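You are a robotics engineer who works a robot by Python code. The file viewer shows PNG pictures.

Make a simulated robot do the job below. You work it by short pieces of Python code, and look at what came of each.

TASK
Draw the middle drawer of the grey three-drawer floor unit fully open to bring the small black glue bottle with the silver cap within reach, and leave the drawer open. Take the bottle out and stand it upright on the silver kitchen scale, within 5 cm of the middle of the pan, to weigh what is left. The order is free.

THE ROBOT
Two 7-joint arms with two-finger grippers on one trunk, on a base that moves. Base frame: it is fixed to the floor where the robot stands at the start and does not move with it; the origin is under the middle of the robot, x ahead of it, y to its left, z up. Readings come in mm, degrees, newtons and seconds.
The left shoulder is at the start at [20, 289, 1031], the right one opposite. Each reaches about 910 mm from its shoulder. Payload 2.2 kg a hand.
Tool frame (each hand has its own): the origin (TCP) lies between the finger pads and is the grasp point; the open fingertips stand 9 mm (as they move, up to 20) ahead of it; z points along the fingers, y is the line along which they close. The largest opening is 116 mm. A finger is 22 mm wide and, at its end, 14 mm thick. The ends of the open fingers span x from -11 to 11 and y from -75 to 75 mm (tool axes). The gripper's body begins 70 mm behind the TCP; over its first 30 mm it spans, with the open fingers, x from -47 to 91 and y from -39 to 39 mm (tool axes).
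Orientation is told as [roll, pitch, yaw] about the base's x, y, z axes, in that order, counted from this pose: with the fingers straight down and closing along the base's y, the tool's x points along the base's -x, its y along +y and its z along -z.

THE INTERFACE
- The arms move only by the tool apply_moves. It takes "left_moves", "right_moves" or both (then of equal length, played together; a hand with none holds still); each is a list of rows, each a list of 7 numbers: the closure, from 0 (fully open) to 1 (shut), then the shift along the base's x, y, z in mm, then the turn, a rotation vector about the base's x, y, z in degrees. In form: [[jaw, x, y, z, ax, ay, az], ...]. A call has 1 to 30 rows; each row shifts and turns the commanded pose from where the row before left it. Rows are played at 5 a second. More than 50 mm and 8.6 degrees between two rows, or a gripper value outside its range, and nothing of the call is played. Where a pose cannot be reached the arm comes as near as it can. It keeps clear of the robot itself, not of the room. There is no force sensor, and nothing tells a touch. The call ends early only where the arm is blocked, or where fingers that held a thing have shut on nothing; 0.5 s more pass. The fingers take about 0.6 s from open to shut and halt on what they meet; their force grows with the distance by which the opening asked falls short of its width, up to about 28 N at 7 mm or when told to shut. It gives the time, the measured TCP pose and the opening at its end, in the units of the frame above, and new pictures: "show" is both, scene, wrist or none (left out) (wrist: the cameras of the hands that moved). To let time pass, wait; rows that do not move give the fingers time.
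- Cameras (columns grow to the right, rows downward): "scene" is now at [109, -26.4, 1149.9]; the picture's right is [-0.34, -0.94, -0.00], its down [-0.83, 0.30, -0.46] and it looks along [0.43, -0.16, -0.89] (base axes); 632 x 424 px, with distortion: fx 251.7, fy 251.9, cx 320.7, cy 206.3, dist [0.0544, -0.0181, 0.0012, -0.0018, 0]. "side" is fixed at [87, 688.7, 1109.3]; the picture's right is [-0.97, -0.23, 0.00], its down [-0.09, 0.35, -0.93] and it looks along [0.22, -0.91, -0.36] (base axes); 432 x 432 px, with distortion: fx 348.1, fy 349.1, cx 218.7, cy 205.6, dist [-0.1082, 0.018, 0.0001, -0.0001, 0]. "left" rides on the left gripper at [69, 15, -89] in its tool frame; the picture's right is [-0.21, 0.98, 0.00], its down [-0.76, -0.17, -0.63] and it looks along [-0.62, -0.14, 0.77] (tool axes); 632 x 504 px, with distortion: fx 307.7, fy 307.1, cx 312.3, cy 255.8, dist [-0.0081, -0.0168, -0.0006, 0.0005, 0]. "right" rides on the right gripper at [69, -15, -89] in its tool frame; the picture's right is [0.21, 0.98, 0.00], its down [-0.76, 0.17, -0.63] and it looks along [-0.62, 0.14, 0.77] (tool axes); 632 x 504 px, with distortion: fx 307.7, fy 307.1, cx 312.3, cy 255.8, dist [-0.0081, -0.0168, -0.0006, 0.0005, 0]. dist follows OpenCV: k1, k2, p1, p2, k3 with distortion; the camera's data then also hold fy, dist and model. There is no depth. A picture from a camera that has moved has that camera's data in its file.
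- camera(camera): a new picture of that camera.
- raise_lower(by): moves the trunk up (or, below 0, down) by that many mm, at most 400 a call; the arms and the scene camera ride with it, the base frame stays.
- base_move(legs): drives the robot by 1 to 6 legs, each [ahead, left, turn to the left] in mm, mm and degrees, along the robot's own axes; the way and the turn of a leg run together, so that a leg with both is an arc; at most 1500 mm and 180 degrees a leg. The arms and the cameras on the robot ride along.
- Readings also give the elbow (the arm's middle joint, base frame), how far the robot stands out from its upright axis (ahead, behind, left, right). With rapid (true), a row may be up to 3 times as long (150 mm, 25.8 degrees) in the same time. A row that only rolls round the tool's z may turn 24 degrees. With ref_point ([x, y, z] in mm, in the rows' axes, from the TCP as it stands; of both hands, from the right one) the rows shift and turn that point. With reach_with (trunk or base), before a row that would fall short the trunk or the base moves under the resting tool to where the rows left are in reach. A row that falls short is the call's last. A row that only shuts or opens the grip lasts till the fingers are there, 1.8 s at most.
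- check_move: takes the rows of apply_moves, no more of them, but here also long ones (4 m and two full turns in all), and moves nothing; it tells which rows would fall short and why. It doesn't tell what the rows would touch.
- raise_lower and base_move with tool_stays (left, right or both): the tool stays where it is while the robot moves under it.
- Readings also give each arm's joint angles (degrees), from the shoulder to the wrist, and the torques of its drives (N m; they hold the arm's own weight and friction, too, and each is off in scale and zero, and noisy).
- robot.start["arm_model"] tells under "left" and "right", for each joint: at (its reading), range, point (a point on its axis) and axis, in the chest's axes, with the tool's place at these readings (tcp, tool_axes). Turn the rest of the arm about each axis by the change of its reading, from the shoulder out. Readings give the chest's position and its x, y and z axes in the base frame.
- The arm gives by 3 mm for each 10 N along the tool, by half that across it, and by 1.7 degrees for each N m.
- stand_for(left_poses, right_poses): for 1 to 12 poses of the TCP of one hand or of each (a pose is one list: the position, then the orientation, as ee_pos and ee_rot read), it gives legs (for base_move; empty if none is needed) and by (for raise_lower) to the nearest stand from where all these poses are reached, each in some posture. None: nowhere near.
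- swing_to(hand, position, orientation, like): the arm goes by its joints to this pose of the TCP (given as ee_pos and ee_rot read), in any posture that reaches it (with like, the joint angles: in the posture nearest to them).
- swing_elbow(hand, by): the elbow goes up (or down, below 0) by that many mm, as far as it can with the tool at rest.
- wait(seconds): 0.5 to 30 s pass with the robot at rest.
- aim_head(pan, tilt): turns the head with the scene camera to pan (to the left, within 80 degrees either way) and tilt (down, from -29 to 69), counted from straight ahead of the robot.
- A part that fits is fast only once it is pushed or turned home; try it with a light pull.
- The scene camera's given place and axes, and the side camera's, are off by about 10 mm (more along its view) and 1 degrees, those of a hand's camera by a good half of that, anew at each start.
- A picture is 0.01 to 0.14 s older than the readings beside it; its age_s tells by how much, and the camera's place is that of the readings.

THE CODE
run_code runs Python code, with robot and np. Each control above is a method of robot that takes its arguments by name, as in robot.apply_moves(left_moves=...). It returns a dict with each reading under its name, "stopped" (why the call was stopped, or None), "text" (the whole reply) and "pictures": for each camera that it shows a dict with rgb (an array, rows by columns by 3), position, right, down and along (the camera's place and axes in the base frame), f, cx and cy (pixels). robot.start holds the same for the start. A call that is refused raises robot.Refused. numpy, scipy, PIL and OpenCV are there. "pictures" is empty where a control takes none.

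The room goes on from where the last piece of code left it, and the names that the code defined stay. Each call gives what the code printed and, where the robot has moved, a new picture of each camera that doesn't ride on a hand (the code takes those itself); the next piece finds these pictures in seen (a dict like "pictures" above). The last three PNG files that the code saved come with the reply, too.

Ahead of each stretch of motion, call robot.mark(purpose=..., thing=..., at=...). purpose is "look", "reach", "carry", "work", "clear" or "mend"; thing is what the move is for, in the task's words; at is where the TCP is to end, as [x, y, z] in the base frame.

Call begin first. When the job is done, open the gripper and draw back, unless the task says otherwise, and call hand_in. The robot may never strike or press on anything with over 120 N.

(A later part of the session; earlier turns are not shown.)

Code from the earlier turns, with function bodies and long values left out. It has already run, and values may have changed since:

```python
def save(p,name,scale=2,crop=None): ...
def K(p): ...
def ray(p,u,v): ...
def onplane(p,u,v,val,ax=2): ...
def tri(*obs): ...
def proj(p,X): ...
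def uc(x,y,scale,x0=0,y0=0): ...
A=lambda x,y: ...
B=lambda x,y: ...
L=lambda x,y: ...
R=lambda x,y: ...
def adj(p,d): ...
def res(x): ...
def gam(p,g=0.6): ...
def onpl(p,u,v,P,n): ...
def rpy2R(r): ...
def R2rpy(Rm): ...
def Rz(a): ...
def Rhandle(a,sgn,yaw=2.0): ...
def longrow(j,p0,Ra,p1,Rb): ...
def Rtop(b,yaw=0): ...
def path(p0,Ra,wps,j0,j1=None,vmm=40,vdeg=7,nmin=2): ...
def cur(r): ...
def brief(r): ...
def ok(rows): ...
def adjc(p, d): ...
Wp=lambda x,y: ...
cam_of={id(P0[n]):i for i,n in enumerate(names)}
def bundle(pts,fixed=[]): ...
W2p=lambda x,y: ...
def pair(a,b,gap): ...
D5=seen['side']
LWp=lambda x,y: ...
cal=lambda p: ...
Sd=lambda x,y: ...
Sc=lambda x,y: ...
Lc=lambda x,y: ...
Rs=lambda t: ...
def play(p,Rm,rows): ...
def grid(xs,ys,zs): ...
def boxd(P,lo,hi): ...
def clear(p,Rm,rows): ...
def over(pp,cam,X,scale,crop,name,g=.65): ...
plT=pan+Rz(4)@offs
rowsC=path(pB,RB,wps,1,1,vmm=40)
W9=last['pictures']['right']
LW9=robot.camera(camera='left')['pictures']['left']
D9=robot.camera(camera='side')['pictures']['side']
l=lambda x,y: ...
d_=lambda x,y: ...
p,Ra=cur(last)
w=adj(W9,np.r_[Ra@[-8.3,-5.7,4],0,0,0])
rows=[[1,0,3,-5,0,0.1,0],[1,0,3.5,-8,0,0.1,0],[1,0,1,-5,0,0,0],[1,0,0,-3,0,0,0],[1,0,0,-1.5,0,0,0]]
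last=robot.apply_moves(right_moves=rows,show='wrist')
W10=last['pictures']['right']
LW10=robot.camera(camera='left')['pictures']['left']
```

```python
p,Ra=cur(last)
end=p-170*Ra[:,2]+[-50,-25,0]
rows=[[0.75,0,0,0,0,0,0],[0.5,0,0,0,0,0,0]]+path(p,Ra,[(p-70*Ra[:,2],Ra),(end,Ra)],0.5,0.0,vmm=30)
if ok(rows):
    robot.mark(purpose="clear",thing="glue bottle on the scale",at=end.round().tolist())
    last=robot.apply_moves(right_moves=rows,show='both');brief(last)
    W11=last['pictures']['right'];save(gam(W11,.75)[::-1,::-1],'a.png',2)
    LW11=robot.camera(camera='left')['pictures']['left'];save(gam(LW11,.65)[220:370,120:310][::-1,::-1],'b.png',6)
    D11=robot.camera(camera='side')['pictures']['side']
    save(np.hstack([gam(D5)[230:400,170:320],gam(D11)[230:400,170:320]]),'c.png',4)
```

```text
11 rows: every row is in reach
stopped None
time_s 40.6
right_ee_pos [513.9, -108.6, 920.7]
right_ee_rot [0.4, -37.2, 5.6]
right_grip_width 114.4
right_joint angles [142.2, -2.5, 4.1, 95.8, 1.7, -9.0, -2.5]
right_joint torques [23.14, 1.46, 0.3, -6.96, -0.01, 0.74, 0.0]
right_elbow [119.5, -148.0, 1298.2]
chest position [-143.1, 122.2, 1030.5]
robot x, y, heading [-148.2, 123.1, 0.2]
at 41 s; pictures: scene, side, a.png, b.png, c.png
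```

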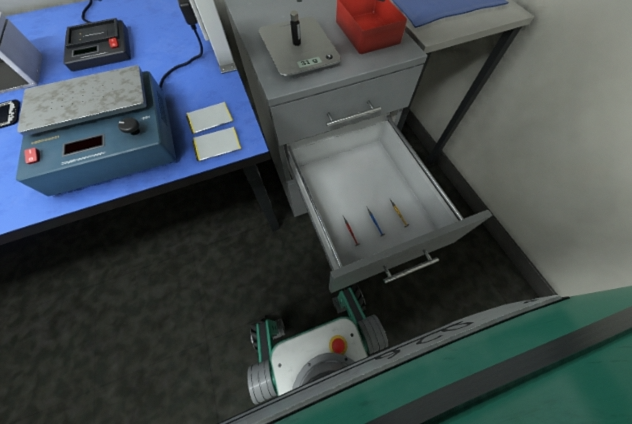

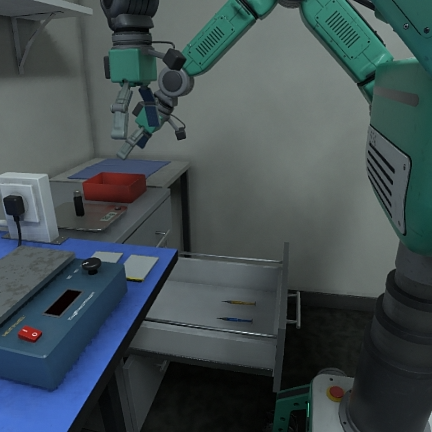

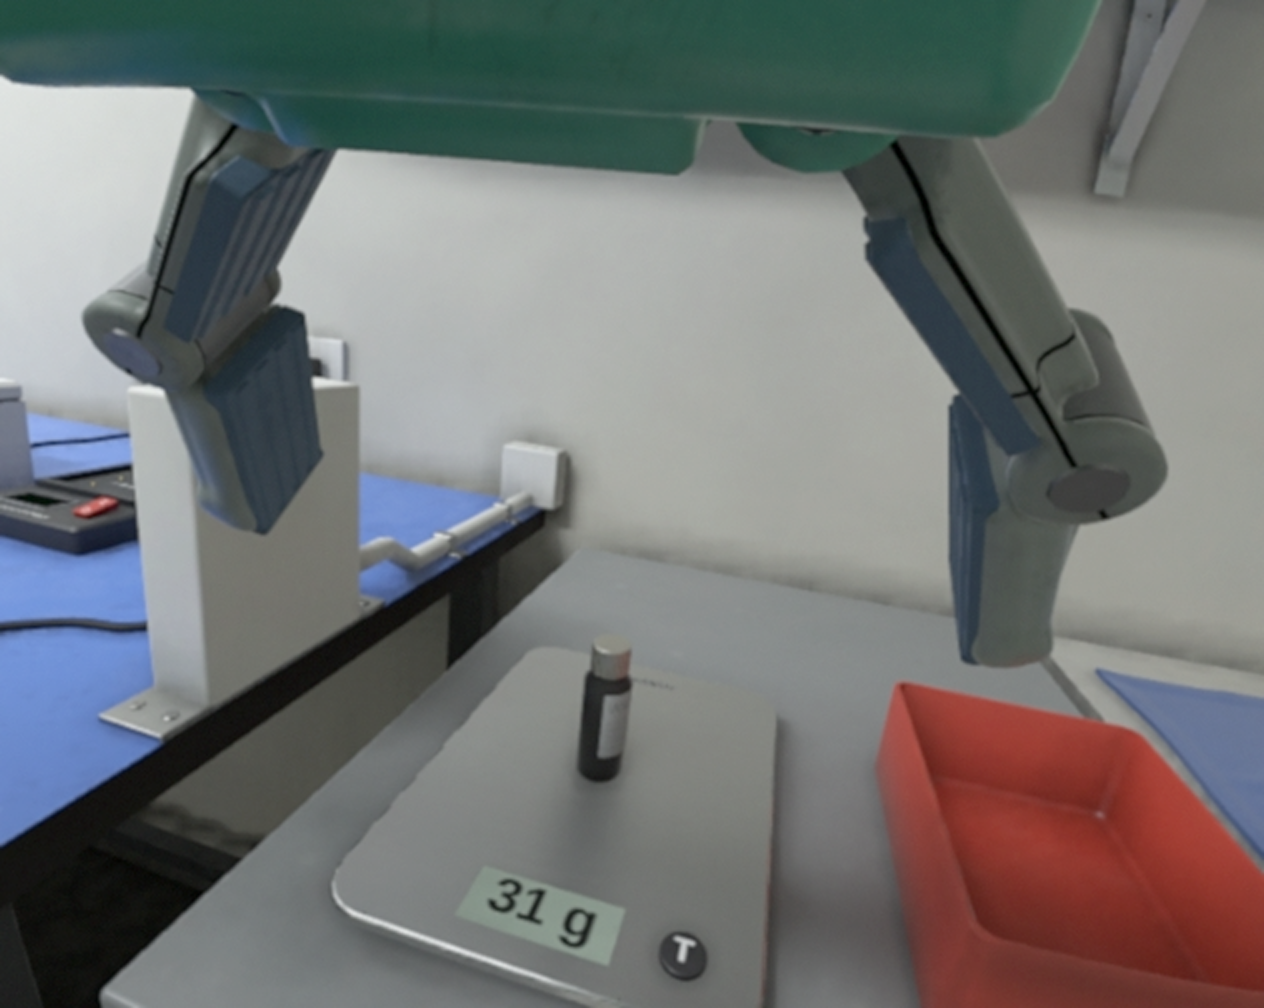

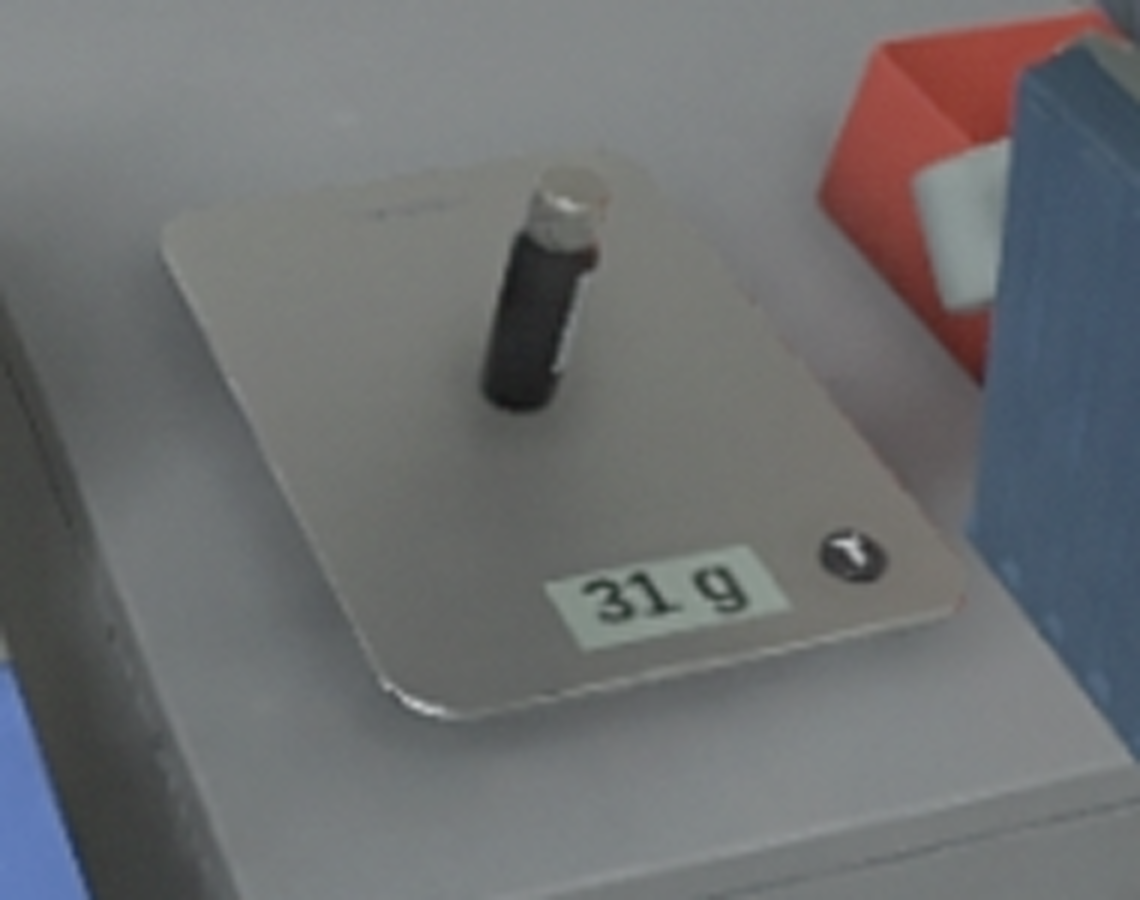

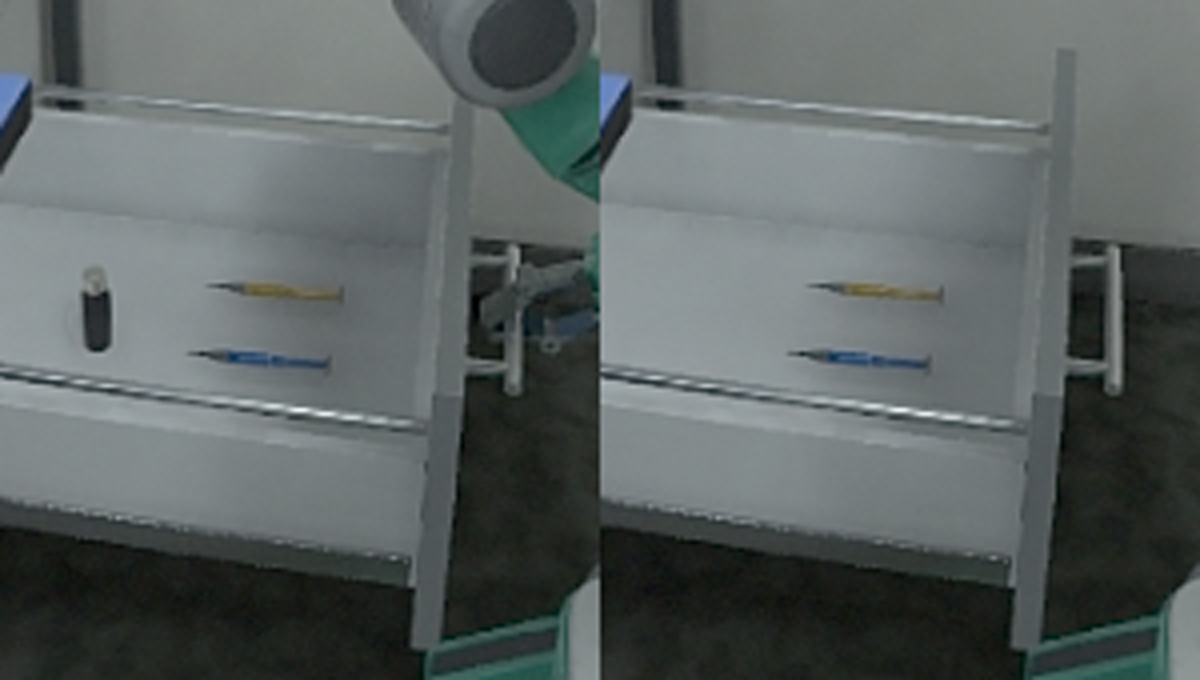

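```python
cam_of[id(LW11)]=2
f=lambda x,y:onplane(cal(LW11),*uc(1139-x,899-y,6,120,220),739.5)
Q=np.array([f(148,220),f(625,143),f(987,606),f(408,730)]);b=f(520,381)
print(Q.round(),Q.mean(0).round(1),b.round(1),np.linalg.norm(Q.mean(0)-b).round(1))
```

```text
[[ 779.    7.  740.]
 [ 786. -164.  740.]
 [ 567. -169.  740.]
 [ 559.   -2.  740.]] [672.8 -82.4 739.5] [678.4 -81.6 739.5] 5.7
at 41 s; pictures: none, as the robot has not moved
```

Request:
hand_in()

```text
Handed in.
```

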